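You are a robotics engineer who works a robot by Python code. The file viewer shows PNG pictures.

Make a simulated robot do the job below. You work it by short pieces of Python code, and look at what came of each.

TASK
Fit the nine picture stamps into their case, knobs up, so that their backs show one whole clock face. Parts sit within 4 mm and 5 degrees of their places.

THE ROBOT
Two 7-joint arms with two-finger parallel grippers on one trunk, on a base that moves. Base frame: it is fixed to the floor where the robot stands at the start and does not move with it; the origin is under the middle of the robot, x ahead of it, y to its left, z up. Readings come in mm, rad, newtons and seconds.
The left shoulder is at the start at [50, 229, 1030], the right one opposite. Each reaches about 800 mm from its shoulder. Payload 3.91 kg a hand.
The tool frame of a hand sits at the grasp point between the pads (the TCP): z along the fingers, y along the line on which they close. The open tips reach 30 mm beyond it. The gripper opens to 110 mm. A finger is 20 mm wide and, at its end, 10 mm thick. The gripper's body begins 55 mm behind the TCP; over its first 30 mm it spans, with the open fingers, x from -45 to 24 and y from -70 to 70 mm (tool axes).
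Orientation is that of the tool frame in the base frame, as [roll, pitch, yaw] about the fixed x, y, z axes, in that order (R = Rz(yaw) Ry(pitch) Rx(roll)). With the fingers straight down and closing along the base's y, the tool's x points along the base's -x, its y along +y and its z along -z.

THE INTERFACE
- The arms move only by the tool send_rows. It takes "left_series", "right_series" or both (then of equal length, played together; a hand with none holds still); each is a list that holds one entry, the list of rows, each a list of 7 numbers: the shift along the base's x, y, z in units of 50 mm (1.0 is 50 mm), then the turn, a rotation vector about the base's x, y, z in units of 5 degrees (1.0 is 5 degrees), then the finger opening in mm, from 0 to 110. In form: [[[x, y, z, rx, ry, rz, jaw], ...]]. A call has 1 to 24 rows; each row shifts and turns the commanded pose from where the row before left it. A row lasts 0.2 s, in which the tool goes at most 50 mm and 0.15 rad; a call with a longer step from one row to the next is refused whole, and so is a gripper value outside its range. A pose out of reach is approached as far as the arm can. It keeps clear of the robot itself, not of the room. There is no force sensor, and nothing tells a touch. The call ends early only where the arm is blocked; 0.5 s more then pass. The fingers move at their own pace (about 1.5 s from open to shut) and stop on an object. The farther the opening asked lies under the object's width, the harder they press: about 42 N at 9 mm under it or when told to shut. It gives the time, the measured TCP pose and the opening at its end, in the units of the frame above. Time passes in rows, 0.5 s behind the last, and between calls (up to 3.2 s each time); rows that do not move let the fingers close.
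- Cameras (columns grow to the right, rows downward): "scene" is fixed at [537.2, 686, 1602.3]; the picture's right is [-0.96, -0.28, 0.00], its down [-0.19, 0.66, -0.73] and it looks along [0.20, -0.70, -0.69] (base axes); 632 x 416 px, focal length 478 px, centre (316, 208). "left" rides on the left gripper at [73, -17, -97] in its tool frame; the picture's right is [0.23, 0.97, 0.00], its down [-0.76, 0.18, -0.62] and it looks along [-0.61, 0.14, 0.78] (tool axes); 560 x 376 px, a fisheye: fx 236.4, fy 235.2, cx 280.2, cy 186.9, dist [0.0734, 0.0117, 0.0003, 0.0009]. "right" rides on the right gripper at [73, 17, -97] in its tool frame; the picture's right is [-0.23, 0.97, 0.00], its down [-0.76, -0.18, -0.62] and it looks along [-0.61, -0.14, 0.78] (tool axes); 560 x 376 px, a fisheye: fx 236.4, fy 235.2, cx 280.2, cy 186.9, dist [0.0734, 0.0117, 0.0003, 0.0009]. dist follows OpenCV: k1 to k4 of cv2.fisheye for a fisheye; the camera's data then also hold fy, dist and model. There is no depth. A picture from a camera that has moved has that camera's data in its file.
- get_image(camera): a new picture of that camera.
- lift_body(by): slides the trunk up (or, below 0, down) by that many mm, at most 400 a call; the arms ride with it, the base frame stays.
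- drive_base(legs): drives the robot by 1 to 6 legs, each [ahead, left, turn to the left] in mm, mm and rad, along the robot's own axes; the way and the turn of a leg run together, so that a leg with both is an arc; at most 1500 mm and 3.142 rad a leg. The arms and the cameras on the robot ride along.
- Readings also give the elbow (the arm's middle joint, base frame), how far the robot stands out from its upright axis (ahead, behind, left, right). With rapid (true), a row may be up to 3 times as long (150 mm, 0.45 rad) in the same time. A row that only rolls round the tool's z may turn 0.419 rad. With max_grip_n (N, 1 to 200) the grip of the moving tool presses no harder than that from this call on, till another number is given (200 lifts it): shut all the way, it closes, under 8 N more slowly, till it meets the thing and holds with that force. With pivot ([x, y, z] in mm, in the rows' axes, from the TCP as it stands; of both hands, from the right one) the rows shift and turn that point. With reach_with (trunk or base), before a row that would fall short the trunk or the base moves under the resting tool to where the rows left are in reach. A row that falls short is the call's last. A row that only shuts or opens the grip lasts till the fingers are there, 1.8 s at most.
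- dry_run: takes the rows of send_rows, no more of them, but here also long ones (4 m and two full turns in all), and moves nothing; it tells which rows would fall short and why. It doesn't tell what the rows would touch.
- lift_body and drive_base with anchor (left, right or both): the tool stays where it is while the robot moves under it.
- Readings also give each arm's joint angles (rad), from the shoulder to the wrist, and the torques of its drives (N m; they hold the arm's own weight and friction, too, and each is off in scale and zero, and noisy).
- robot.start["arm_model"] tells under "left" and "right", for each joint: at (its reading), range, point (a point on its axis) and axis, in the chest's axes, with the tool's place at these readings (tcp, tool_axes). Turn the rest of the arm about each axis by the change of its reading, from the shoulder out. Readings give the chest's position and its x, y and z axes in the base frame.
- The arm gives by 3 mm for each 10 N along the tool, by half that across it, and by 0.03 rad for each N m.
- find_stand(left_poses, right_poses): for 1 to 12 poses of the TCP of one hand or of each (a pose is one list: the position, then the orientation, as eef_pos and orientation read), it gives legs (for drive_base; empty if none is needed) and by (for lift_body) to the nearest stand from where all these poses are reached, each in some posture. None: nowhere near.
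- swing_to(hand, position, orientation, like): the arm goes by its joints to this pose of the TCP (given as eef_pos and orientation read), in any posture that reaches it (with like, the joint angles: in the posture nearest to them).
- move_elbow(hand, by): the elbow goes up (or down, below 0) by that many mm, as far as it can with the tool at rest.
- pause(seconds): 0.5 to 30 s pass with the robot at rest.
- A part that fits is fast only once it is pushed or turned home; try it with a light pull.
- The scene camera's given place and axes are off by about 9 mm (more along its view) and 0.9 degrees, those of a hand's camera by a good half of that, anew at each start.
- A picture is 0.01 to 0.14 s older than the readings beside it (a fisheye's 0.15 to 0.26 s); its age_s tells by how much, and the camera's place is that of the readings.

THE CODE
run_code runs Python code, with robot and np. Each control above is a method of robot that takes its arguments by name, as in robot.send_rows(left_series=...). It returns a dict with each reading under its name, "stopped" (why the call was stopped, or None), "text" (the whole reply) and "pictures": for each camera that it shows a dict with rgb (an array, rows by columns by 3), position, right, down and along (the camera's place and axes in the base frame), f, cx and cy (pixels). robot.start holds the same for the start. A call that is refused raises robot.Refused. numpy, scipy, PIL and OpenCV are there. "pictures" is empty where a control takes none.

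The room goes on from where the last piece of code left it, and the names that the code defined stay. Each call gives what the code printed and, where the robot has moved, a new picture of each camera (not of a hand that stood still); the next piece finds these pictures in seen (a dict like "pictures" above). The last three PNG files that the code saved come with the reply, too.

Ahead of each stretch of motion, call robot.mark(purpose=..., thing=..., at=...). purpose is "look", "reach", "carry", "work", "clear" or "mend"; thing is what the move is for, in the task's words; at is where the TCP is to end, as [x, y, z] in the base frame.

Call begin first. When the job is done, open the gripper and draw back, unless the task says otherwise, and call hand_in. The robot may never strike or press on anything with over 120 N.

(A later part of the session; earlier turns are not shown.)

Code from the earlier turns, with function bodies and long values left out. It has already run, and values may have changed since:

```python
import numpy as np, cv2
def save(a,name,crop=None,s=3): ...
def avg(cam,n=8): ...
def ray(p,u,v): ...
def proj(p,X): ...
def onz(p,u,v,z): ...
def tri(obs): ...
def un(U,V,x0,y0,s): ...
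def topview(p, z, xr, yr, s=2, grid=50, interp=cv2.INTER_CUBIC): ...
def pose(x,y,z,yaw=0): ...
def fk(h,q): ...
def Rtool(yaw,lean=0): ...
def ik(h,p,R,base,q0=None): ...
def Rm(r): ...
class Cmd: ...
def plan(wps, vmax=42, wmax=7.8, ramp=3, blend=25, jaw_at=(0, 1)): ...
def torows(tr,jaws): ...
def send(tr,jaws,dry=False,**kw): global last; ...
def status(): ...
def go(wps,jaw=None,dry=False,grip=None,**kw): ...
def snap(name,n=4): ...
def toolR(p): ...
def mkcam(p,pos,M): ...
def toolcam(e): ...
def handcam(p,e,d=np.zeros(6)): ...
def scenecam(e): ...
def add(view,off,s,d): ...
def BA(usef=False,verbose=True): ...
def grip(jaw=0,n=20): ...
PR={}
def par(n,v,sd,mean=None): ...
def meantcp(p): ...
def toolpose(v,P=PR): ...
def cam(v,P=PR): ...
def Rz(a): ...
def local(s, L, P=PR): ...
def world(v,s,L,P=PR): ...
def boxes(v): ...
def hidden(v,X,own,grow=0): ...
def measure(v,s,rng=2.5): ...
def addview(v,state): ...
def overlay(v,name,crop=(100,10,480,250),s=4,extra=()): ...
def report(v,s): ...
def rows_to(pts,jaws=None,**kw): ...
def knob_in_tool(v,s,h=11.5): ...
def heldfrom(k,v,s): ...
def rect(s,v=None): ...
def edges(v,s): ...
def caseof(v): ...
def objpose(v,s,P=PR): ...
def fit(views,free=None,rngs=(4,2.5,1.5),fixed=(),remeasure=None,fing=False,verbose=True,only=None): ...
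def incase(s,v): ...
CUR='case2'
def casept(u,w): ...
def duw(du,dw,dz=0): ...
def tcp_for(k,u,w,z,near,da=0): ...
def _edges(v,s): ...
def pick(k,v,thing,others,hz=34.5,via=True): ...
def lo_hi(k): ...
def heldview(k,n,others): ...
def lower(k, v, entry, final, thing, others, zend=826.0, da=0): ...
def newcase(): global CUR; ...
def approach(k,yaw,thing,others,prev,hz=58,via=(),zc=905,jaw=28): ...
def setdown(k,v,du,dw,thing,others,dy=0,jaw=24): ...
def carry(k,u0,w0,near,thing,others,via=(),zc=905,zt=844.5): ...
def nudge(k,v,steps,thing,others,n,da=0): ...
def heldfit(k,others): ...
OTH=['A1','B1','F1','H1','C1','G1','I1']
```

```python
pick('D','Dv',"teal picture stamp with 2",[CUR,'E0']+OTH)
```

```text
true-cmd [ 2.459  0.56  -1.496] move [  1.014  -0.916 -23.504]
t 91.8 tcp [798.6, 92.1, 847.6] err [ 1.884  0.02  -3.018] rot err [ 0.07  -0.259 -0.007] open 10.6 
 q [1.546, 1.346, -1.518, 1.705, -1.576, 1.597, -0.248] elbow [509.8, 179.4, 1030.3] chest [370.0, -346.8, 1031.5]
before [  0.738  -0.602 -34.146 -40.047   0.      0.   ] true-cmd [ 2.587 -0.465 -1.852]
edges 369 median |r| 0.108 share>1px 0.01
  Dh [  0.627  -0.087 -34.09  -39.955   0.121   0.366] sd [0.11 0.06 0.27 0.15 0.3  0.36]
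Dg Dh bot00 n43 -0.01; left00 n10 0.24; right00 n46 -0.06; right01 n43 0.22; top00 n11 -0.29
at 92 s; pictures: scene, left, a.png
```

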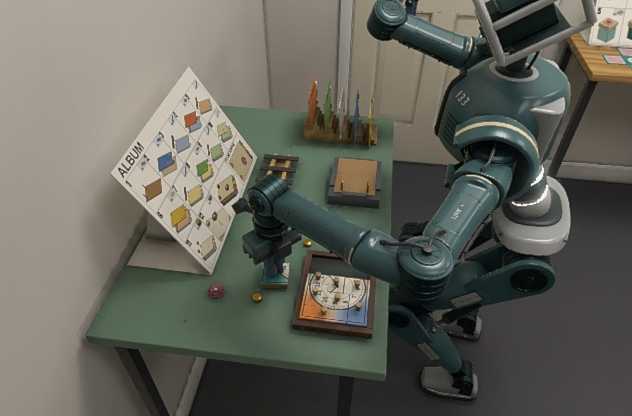

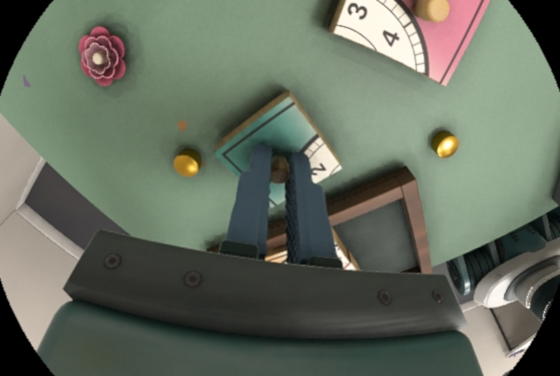

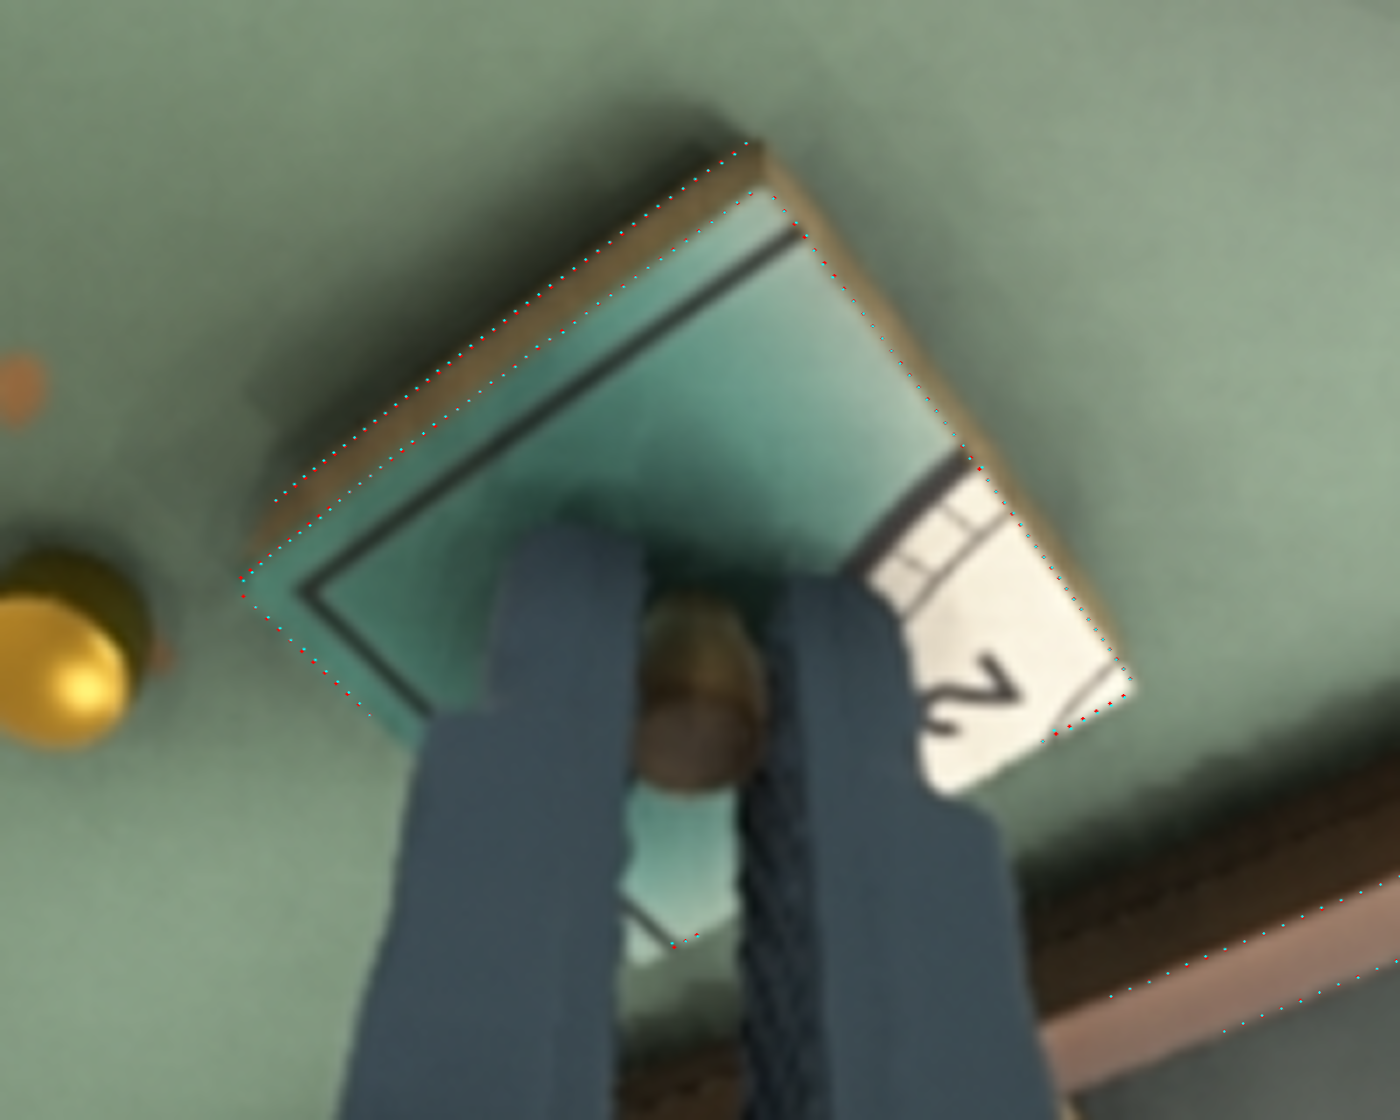

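```python
OFF=np.array([3.3,-.5,-1.5])
carry('D',115.3,3,49,"teal picture stamp with 2",OTH+['E0'],zc=906,zt=838.5)
```

```text
[699.854  41.114 874.09 ] 48.58776646990253
18 every row is in reach
t 95.8 tcp [701.1, 41.3, 872.1] err [ 1.246  0.186 -1.99 ] rot err [-0.021  0.063  0.09 ] open 10.6 
 q [1.501, 1.567, -1.391, 2.154, -1.511, 1.662, -1.698] elbow [442.5, 193.2, 1034.2] chest [370.0, -346.8, 1031.5]
edges 546 median |r| 0.151 share>1px 0.01
  dDa [ 0.219  0.204  0.441 -0.015 -0.079  0.075] sd [0.11 0.07 0.07 0.   0.   0.  ]
true-cmd [ 0.743 -0.544 -1.197] 
held u 115.0..172.3  w 5.5..62.9  ang 0.16  z 838.8
Da case7 bot00 n26 -0.02; bot01 n1 -0.66; bot10 n84 -0.13; left10 n35 -0.71; right00 n43 0.13; top10 n17 -0.08
Da Dh bot00 n39 0.06; left00 n8 -0.07; right00 n46 0.30; right01 n43 0.23; top00 n12 -0.06
Da B1 left00 n20 0.07
Da F1 top00 n1 -0.04
Da C1 right00 n10 0.06; right01 n10 -0.02
Da G1 bot00 n25 0.68; left00 n17 0.30
Da I1 bot00 n21 0.14; right00 n36 -0.07; right01 n34 -0.24
at 96 s; pictures: scene, left, a.png
```

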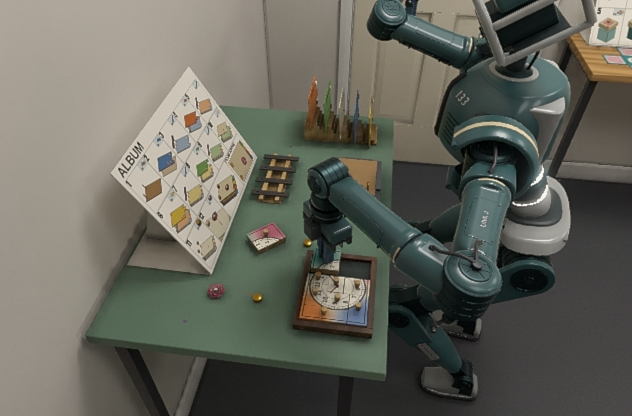

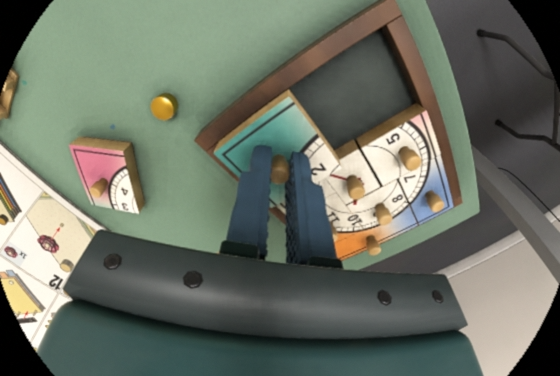

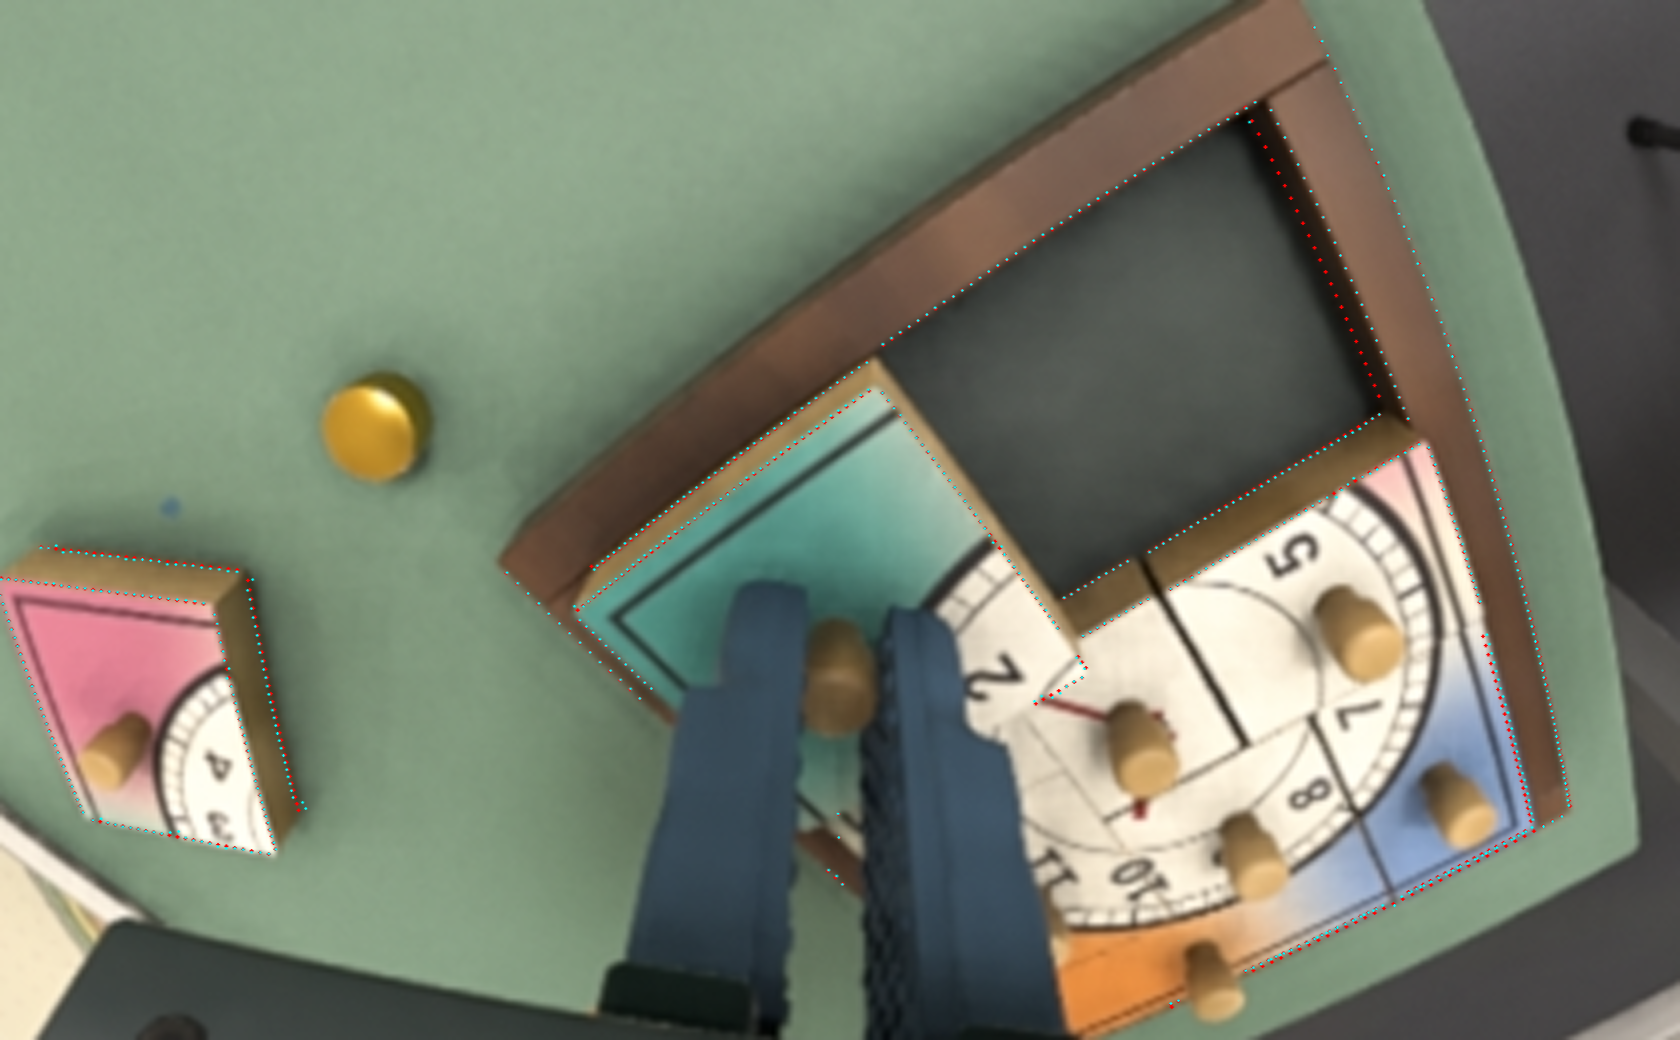

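```python
nudge('D','Da',[(113.8,4,836.8),(111.8,2.6,835.3)],"teal picture stamp with 2",OTH+['E0'],'Db')
```

```text
t 96.5 tcp [704.8, 44.0, 870.3] err [ 2.528 -0.698 -0.287] rot err [-0.184 -0.035 -0.261] open 10.6 
 q [1.494, 1.564, -1.396, 2.136, -1.518, 1.653, -1.719] elbow [444.1, 190.9, 1034.0] chest [370.0, -346.8, 1031.5]
edges 603 median |r| 0.137 share>1px 0.01
  dDb [-0.736 -0.197 -0.453  0.107  0.05   0.212] sd [0.1  0.06 0.06 0.   0.   0.  ]
true-cmd [ 1.296 -1.525 -1.302] 
held u 112.9..170.2  w 2.2..59.6  ang -0.21  z 835.2
Db case7 bot00 n27 0.01; bot01 n2 -0.19; bot10 n84 -0.13; left10 n38 -0.69; right00 n84 0.03; top10 n18 -0.02
Db Dh bot00 n39 0.08; left00 n5 0.09; right00 n46 0.33; right01 n43 0.45; top00 n12 -0.05
Db B1 left00 n21 0.02
Db F1 top00 n1 0.16
Db C1 right00 n12 0.05; right01 n12 0.01
Db G1 bot00 n25 0.69; left00 n17 0.23
Db I1 bot00 n21 0.11; right00 n36 -0.14; right01 n35 -0.29
at 97 s; pictures: scene, left, a.png
```

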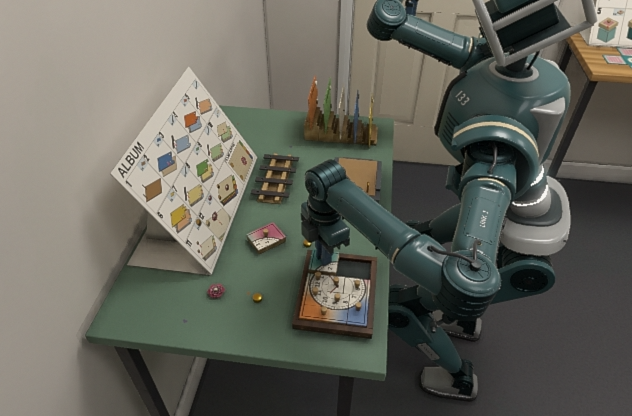

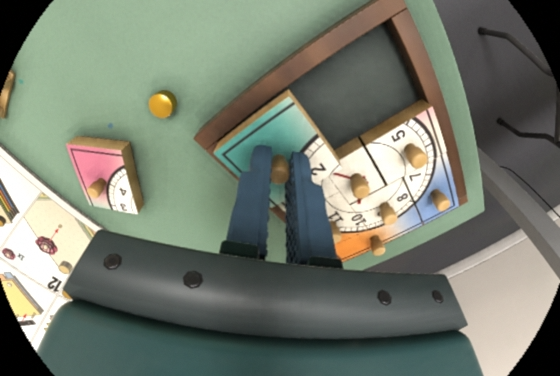

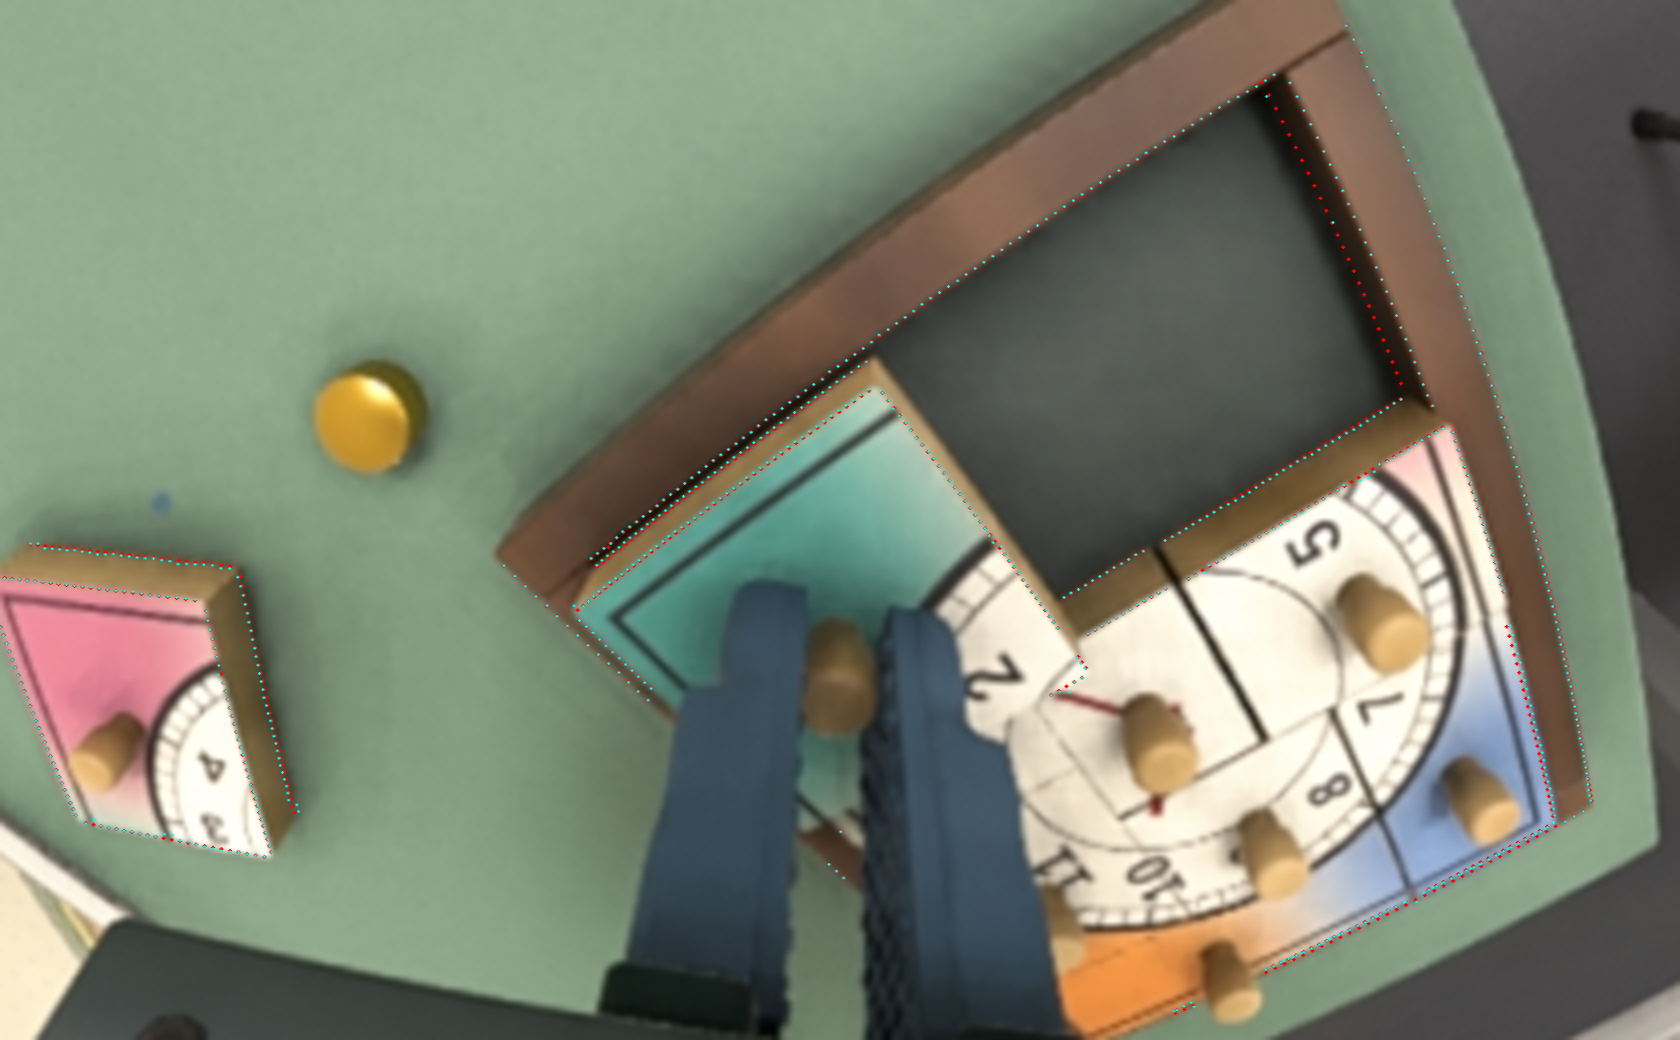

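```python
nudge('D','Db',[(112.0,2.2,834.6),(111.8,2.2,831.5),(111.8,1.6,828.5),(111.8,.5,826.8)],"teal picture stamp with 2",OTH+['E0'],'Dc')
```

```text
t 97.6 tcp [707.5, 45.8, 861.9] err [ 3.688 -0.222 -0.292] rot err [-0.108  0.05   0.098] open 10.6 
 q [1.475, 1.559, -1.407, 2.131, -1.534, 1.632, -1.714] elbow [446.5, 191.2, 1034.0] chest [369.7, -347.0, 1031.6]
edges 629 median |r| 0.169 share>1px 0.03
  dDc [-1.141 -0.653 -0.359  0.049  0.03   0.065] sd [0.09 0.05 0.05 0.   0.   0.  ]
true-cmd [ 1.804 -1.617 -0.946] 
held u 111.9..169.2  w 0.1..57.4  ang 0.21  z 827.2
Dc case7 bot00 n27 0.03; bot01 n6 -0.04; bot10 n86 -0.11; left10 n38 -0.17; right00 n89 0.16; top10 n18 -0.07
Dc Dh bot00 n40 0.12; right00 n46 0.34; right01 n43 0.04; top00 n12 -0.10
Dc B1 left00 n21 0.14
Dc F1 top00 n2 -0.07
Dc C1 right00 n14 -0.50; right01 n13 -0.53
Dc G1 bot00 n25 0.68; left00 n18 -1.23
Dc I1 bot00 n22 0.09; right00 n39 -0.14; right01 n36 -0.33
at 98 s; pictures: scene, left, a.png
```

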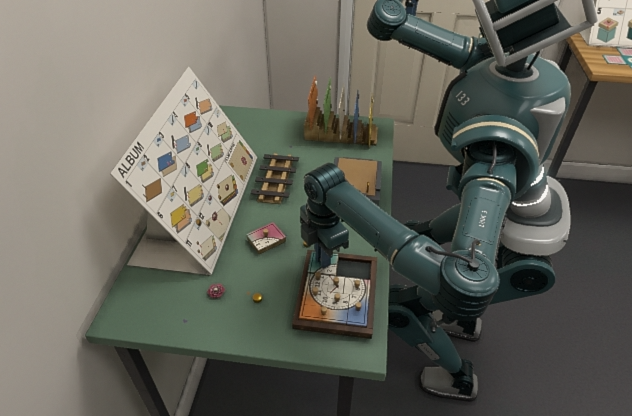

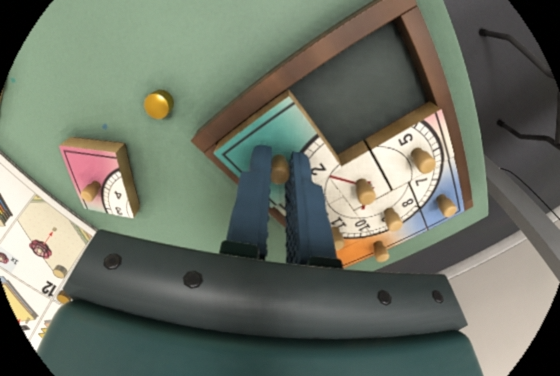

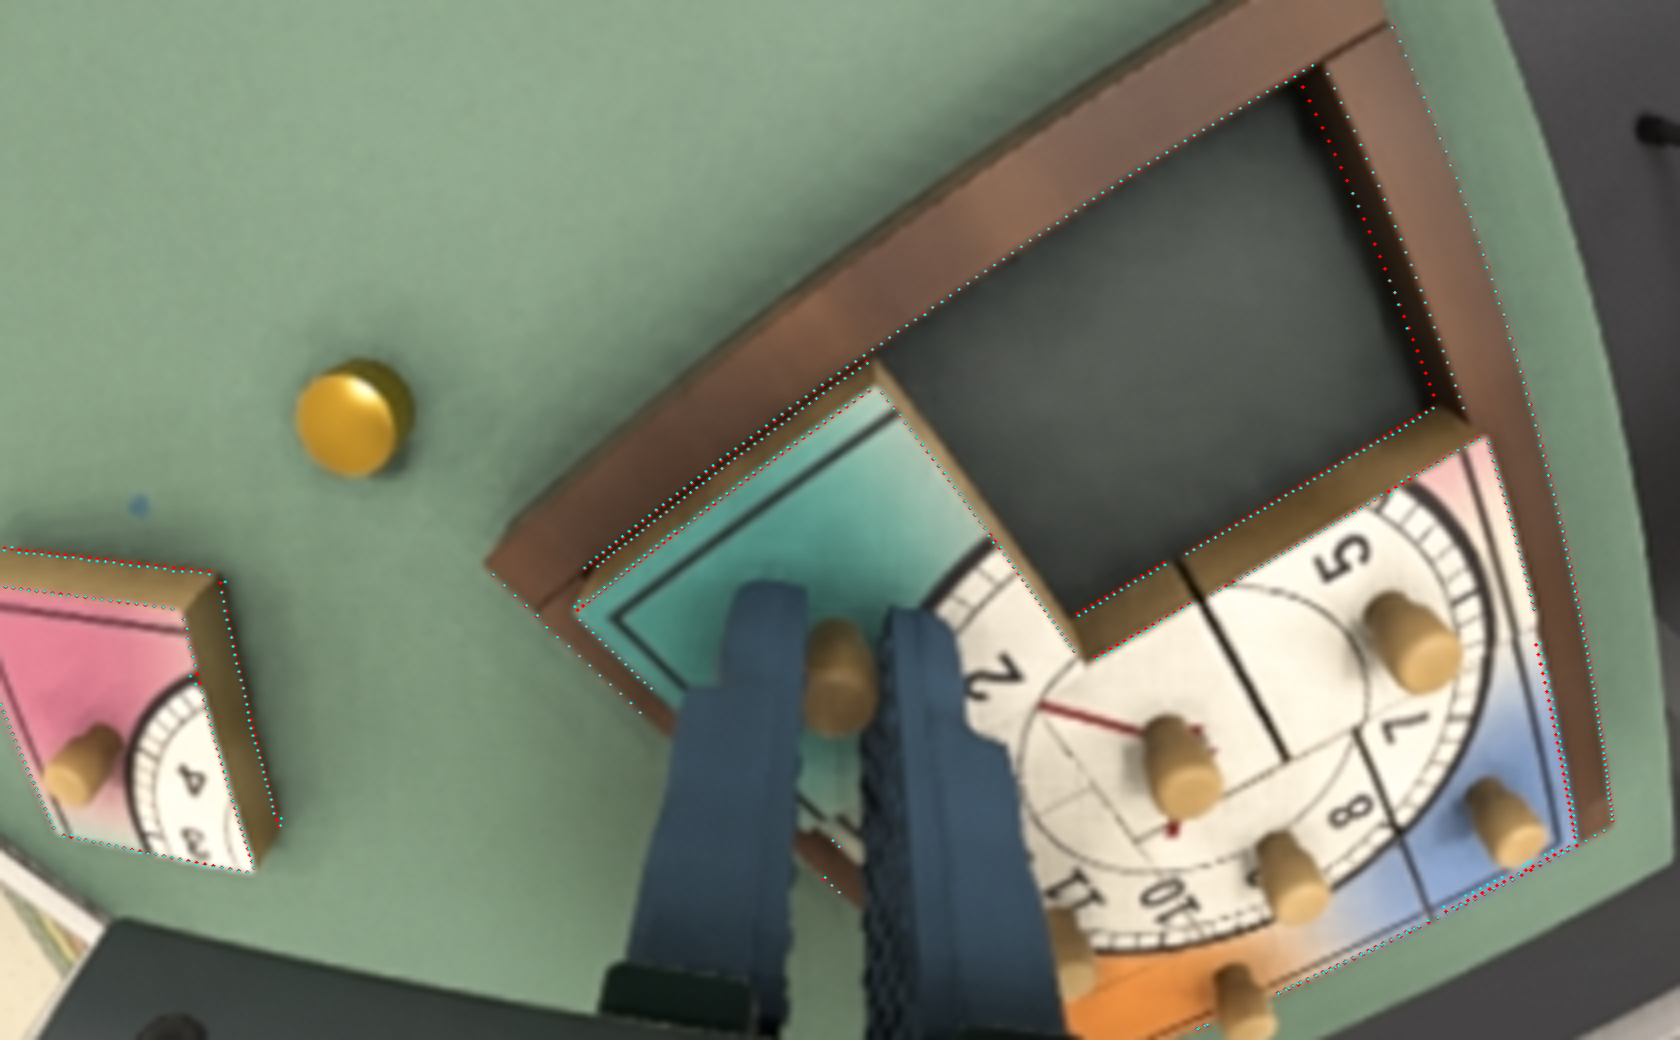

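```python
PR['C1'][0]-=.35;PR['G1'][1]+=.5;PR['G1'][0]-=.4
setdown('D','Dc',.2,.2,"teal picture stamp with 2",OTH+['E0'],dy=-.1)
```

```text
t 98.5 tcp [706.8, 45.0, 857.8] err [ 3.156 -0.794 -0.927] rot err [-0.026  0.144  0.198] open 23.6 
 q [1.468, 1.557, -1.41, 2.129, -1.539, 1.623, -1.714] elbow [445.5, 193.3, 1031.3] chest [370.0, -346.9, 1031.5]
edges 704 median |r| 0.122 share>1px 0.01
  dDr [ 0.084  0.194  0.1   -0.082  0.023  0.001] sd [0.25 0.24 0.08 0.   0.   0.  ]
  case8 [661.331  93.869   8.539] sd [0.25 0.31 0.1 ]
  D1 [141.715  28.877   0.104] sd [0.08 0.09 0.14]
true-cmd [ 3.268 -1.322 -0.952] 
 D u 113.1..170.4  w 0.2..57.6  ang 0.10  z 823.9
Dr D1 bot00 n44 -0.02; right00 n47 -0.01; top00 n14 -0.08
at 99 s; pictures: scene, left, a.png
```

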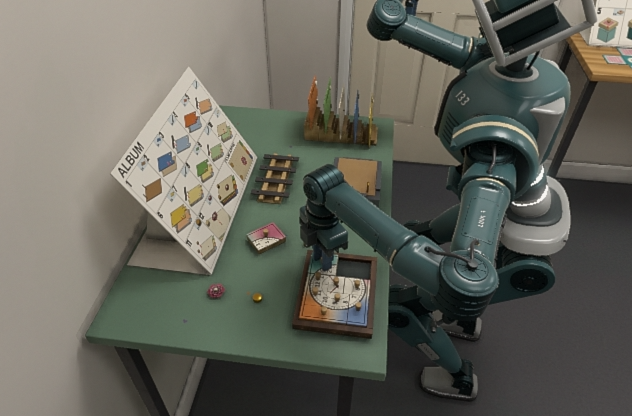

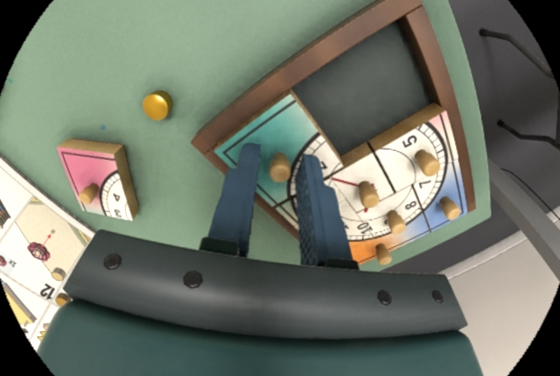

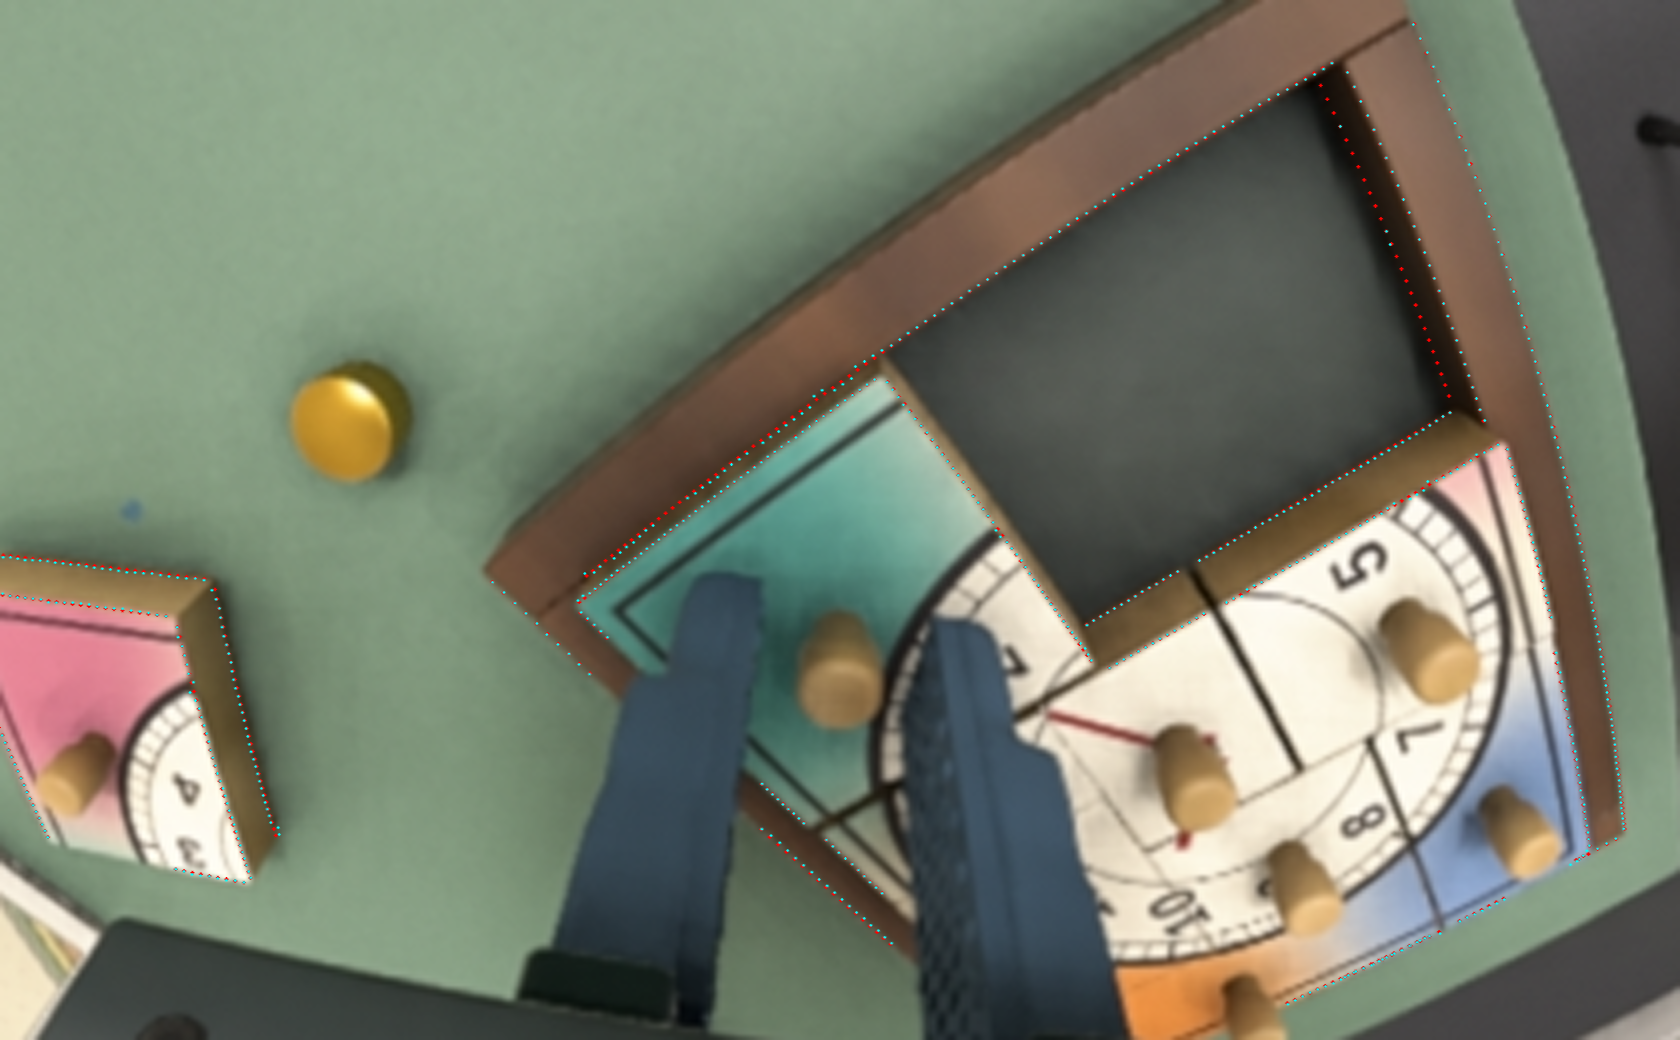

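```python
OFF=np.array([2.5,-.8,-1.5]);OTH=['A1','B1','F1','H1','C1','G1','I1','D1']
approach('E',100,"pink picture stamp with 3, 4",[CUR]+OTH,'D',zc=900,jaw=26)
```

```text
11 every row is in reach
t 101.1 tcp [857.6, -5.7, 871.9] err [ 3.684 -1.074 -2.223] rot err [ 0.052  0.033 -0.214] open 25.4 
 q [1.574, 1.04, -1.485, 1.606, -1.566, 1.662, -0.829] elbow [595.1, 137.4, 1029.8] chest [370.0, -346.8, 1031.7]
edges 360 median |r| 0.1 share>1px 0.01
  dEv [-0.397  0.59   0.546  0.025  0.002  0.04 ] sd [0.33 0.31 0.38 0.   0.   0.  ]
  E0 [855.95   -5.162  50.903] sd [0.3  0.26 0.14]
  sE [57.127 71.482] sd [0.18 0.26]
knob in tool [-0.774  0.772 45.547]
Ev E0 bot00 n38 0.03; left00 n28 0.00; right00 n52 -0.03; right01 n49 0.11; top00 n10 -0.00
at 101 s; pictures: scene, left, a.png
```

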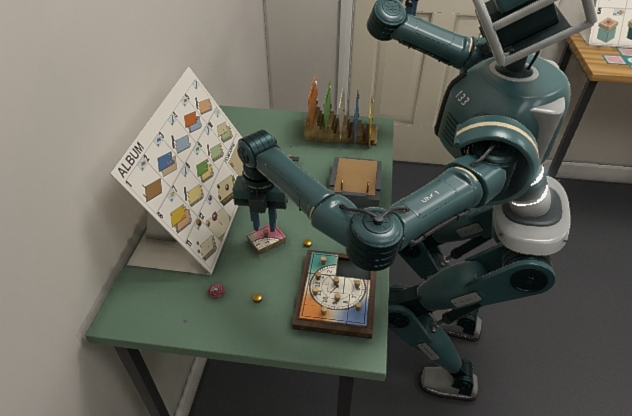

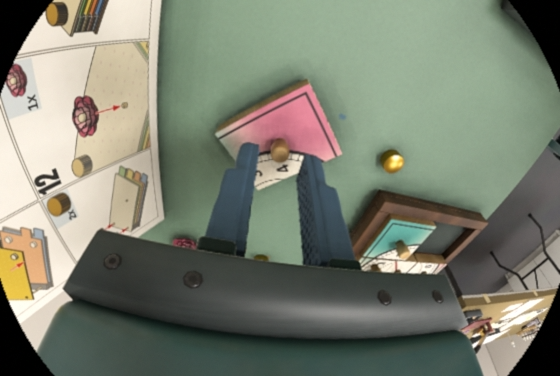

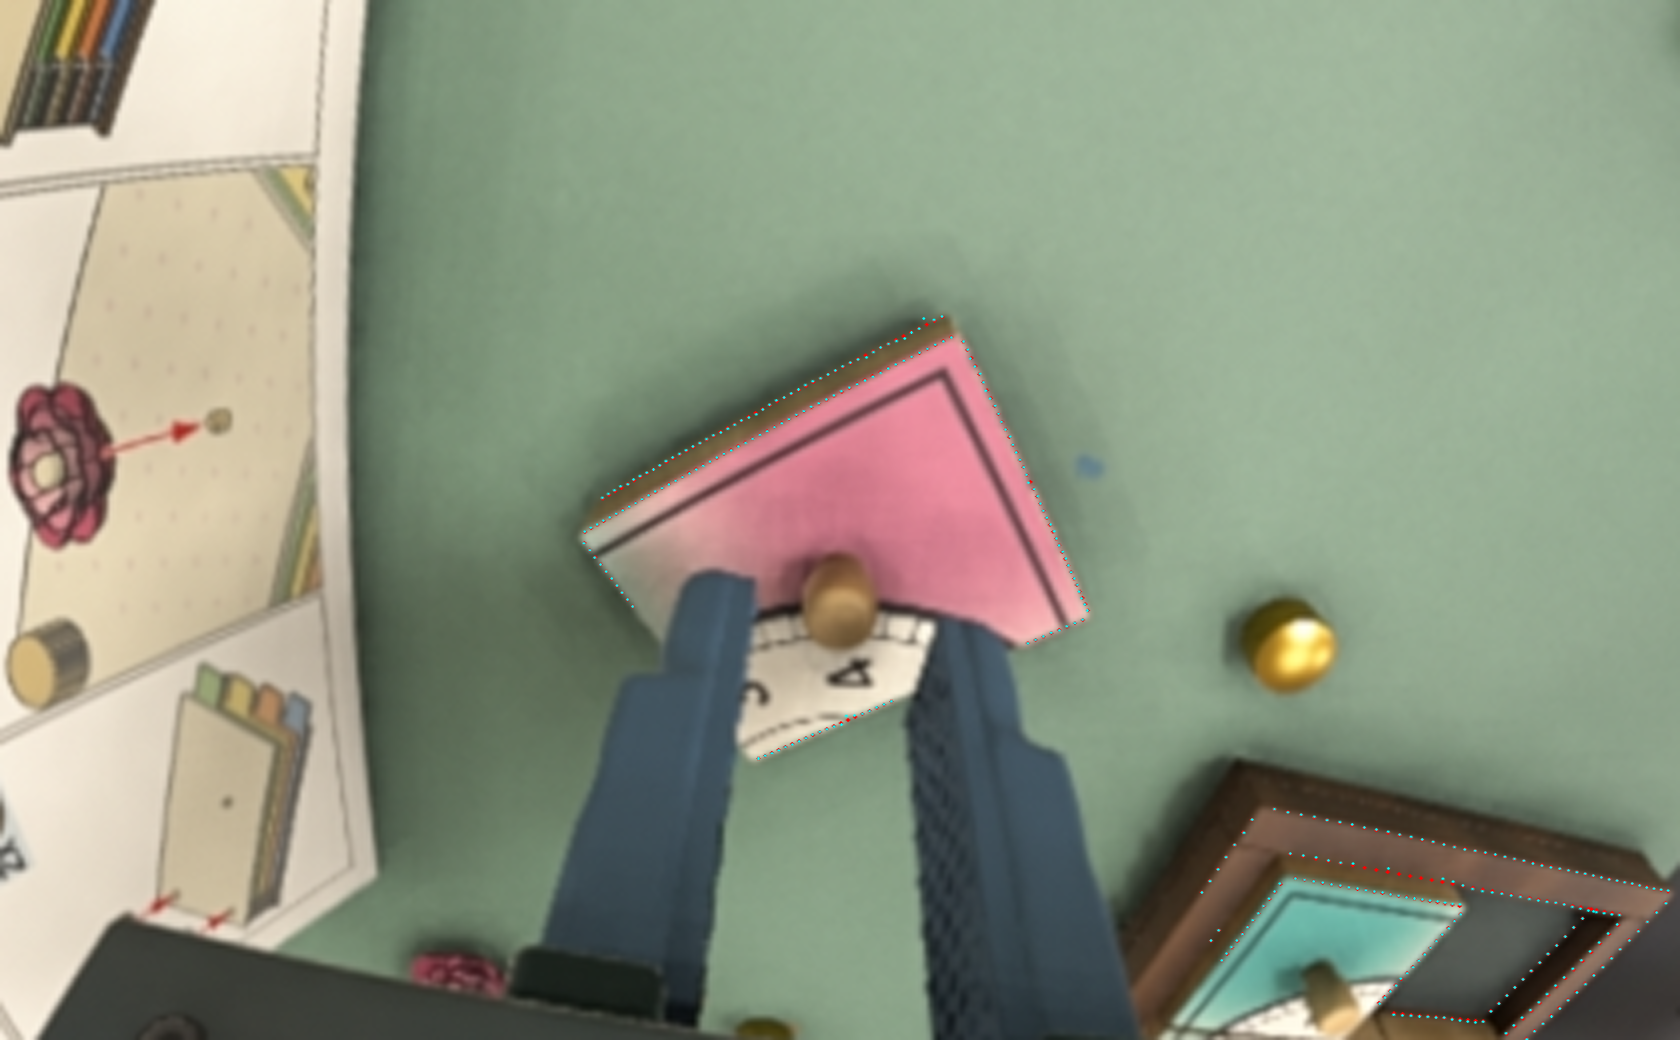

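```python
par('sE',[57.3,71.35],[.15,.15])
pick('E','Ev',"pink picture stamp with 3, 4",[CUR]+OTH)
```

```text
true-cmd [ 2.954 -1.229 -2.455] move [ -0.92    0.693 -22.545]
t 103.4 tcp [856.1, -3.2, 848.7] err [ 3.104  0.733 -2.877] rot err [ 0.041  0.1   -0.329] open 10.7 
 q [1.532, 1.049, -1.497, 1.613, -1.588, 1.614, -0.834] elbow [592.5, 140.7, 1024.9] chest [370.0, -346.8, 1031.7]
before [ -0.488   0.663 -34.393 -48.838   0.      0.   ] true-cmd [ 3.511 -0.665 -2.561]
edges 352 median |r| 0.107 share>1px 0.01
  Eh [ -0.674   0.061 -33.986 -49.143  -0.335   0.051] sd [0.08 0.06 0.18 0.13 0.23 0.34]
Eg Eh bot00 n42 0.00; left00 n13 0.06; right00 n60 -0.02; right01 n55 0.09; top00 n18 0.04
at 103 s; pictures: scene, left, a.png
```

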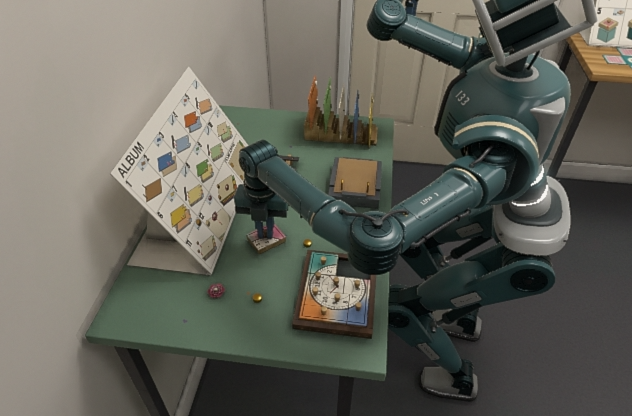

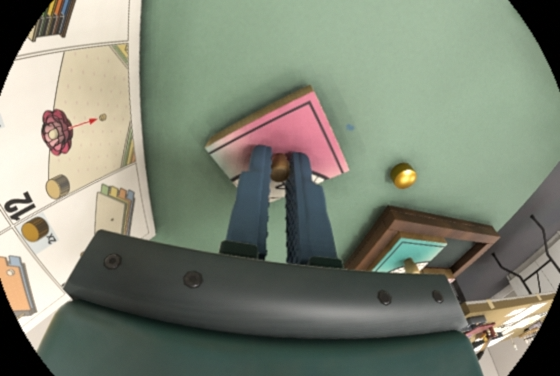

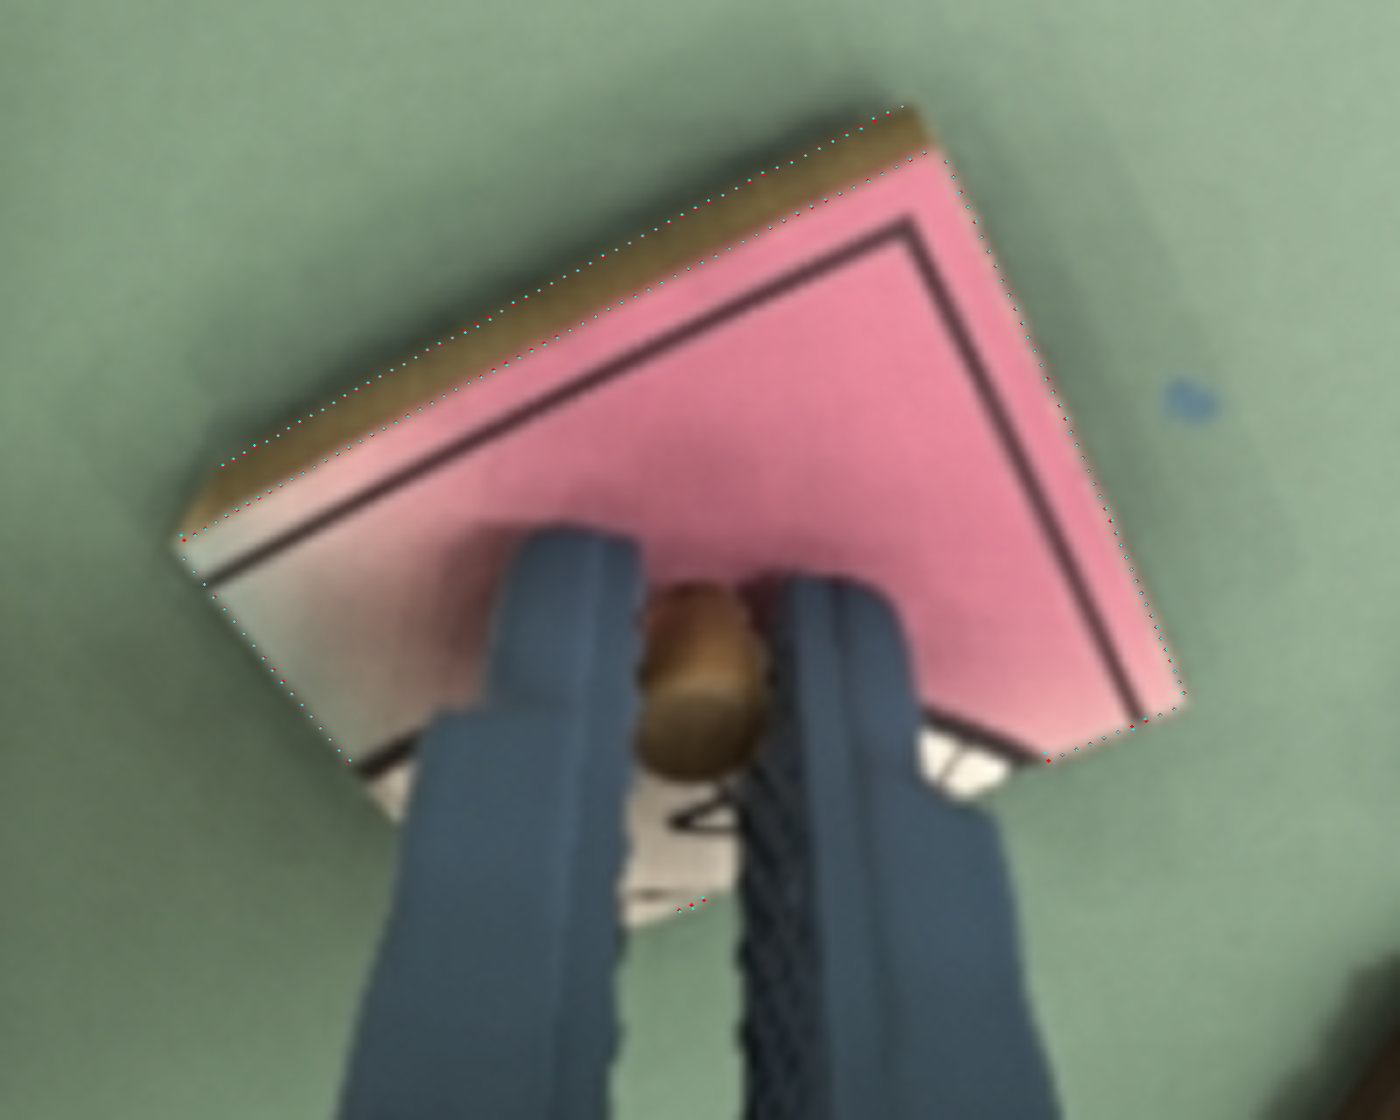

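```python
OFF=np.array([2.5,-.8,-1.5])
carry('E',115,61.3,58,"pink picture stamp with 3, 4",OTH,zc=908,zt=838.5)
```

```text
[636.911  33.099 873.986] 57.68202215896798
12 every row is in reach
t 106.2 tcp [640.1, 31.8, 872.2] err [ 3.189 -1.299 -1.786] rot err [-0.255 -0.082 -0.18 ] open 10.7 
 q [1.55, 1.751, -1.421, 2.365, -1.473, 1.655, -1.511] elbow [384.5, 193.1, 1031.8] chest [369.5, -345.8, 1028.5]
edges 302 median |r| 0.137 share>1px 0.08
  dEa [-0.401  0.452  0.245  0.007  0.047  0.11 ] sd [0.12 0.09 0.16 0.   0.   0.  ]
true-cmd [ 2.97  -1.509 -2.447] 
held u 115.9..173.2  w 60.9..132.3  ang -0.07  z 837.6
Ea case8 bot00 n39 -1.03; bot10 n78 -0.09; left10 n9 -0.07; right00 n26 -0.21; right10 n21 0.03; top10 n28 -0.02
Ea Eh bot00 n37 0.06; left00 n10 0.02; right00 n55 0.27; right01 n55 0.32; top00 n18 -0.06
Ea G1 bot00 n21 0.31; left00 n7 0.20
Ea I1 bot00 n14 0.17
Ea D1 right00 n28 0.11; top00 n31 -0.01
at 106 s; pictures: scene, left, a.png
```

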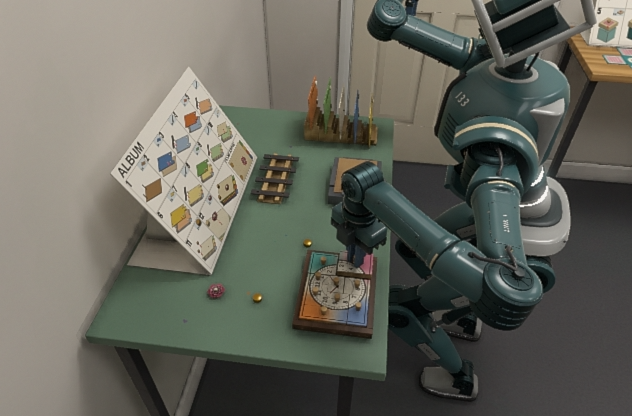

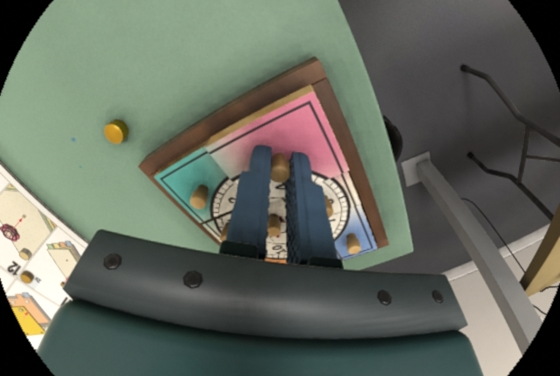

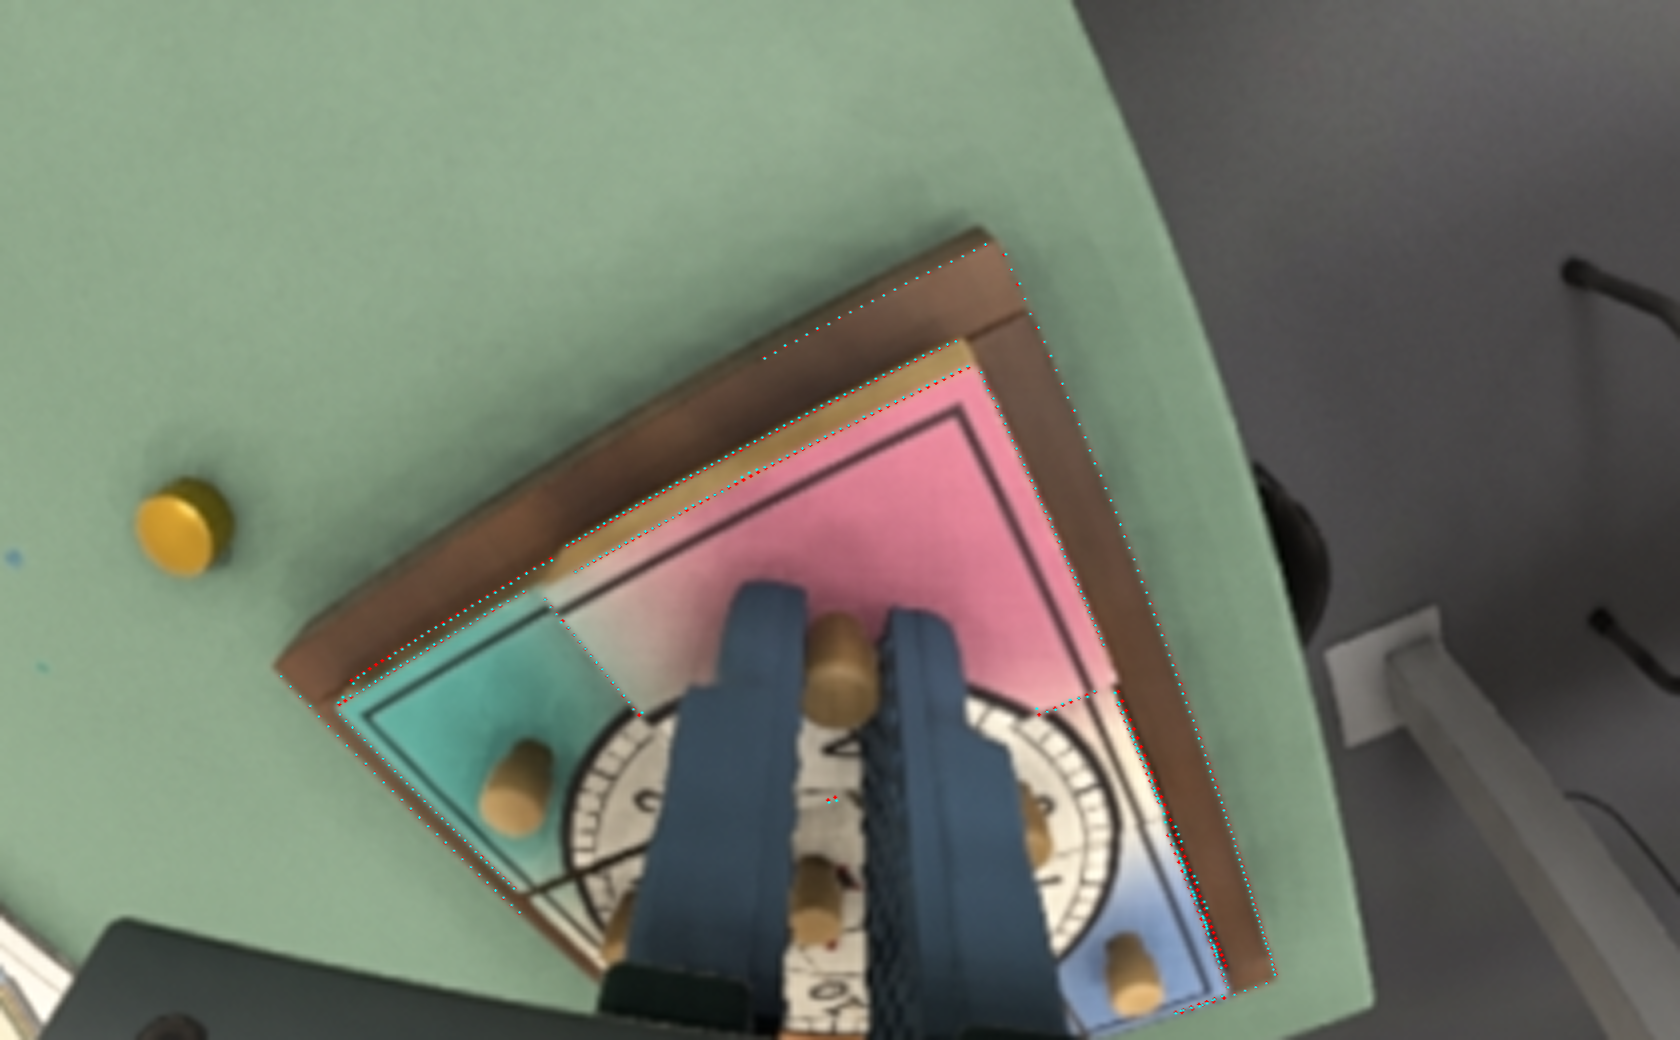

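```python
nudge('E','Ea',[(113.7,59.4,836.3),(111.6,57.8,835.6)],"pink picture stamp with 3, 4",OTH,'Eb')
```

```text
t 107.1 tcp [643.5, 36.2, 870.0] err [ 4.122 -1.636 -2.03 ] rot err [-0.242  0.046 -0.191] open 10.7 
 q [1.545, 1.751, -1.422, 2.347, -1.478, 1.653, -1.529] elbow [384.5, 193.1, 1031.8] chest [369.6, -345.8, 1028.5]
edges 239 median |r| 0.116 share>1px 0.08
  dEb [-0.492 -2.264  0.404  0.13   0.211  0.106] sd [0.12 0.12 0.16 0.   0.   0.  ]
true-cmd [ 2.819 -4.489 -2.201] 
held u 114.4..171.7  w 58.5..129.9  ang -0.02  z 835.8
Eb case8 bot10 n78 -0.08; left10 n10 -0.73; right00 n30 -0.05; top10 n28 0.01
Eb Eh bot00 n36 0.14; left00 n10 0.12; right00 n54 0.27; right01 n55 0.39; top00 n18 -0.02
Eb G1 bot00 n21 0.13; left00 n8 -0.35
Eb I1 bot00 n14 0.04
Eb D1 right00 n18 -1.74; top00 n32 0.06
at 107 s; pictures: scene, left, a.png
```

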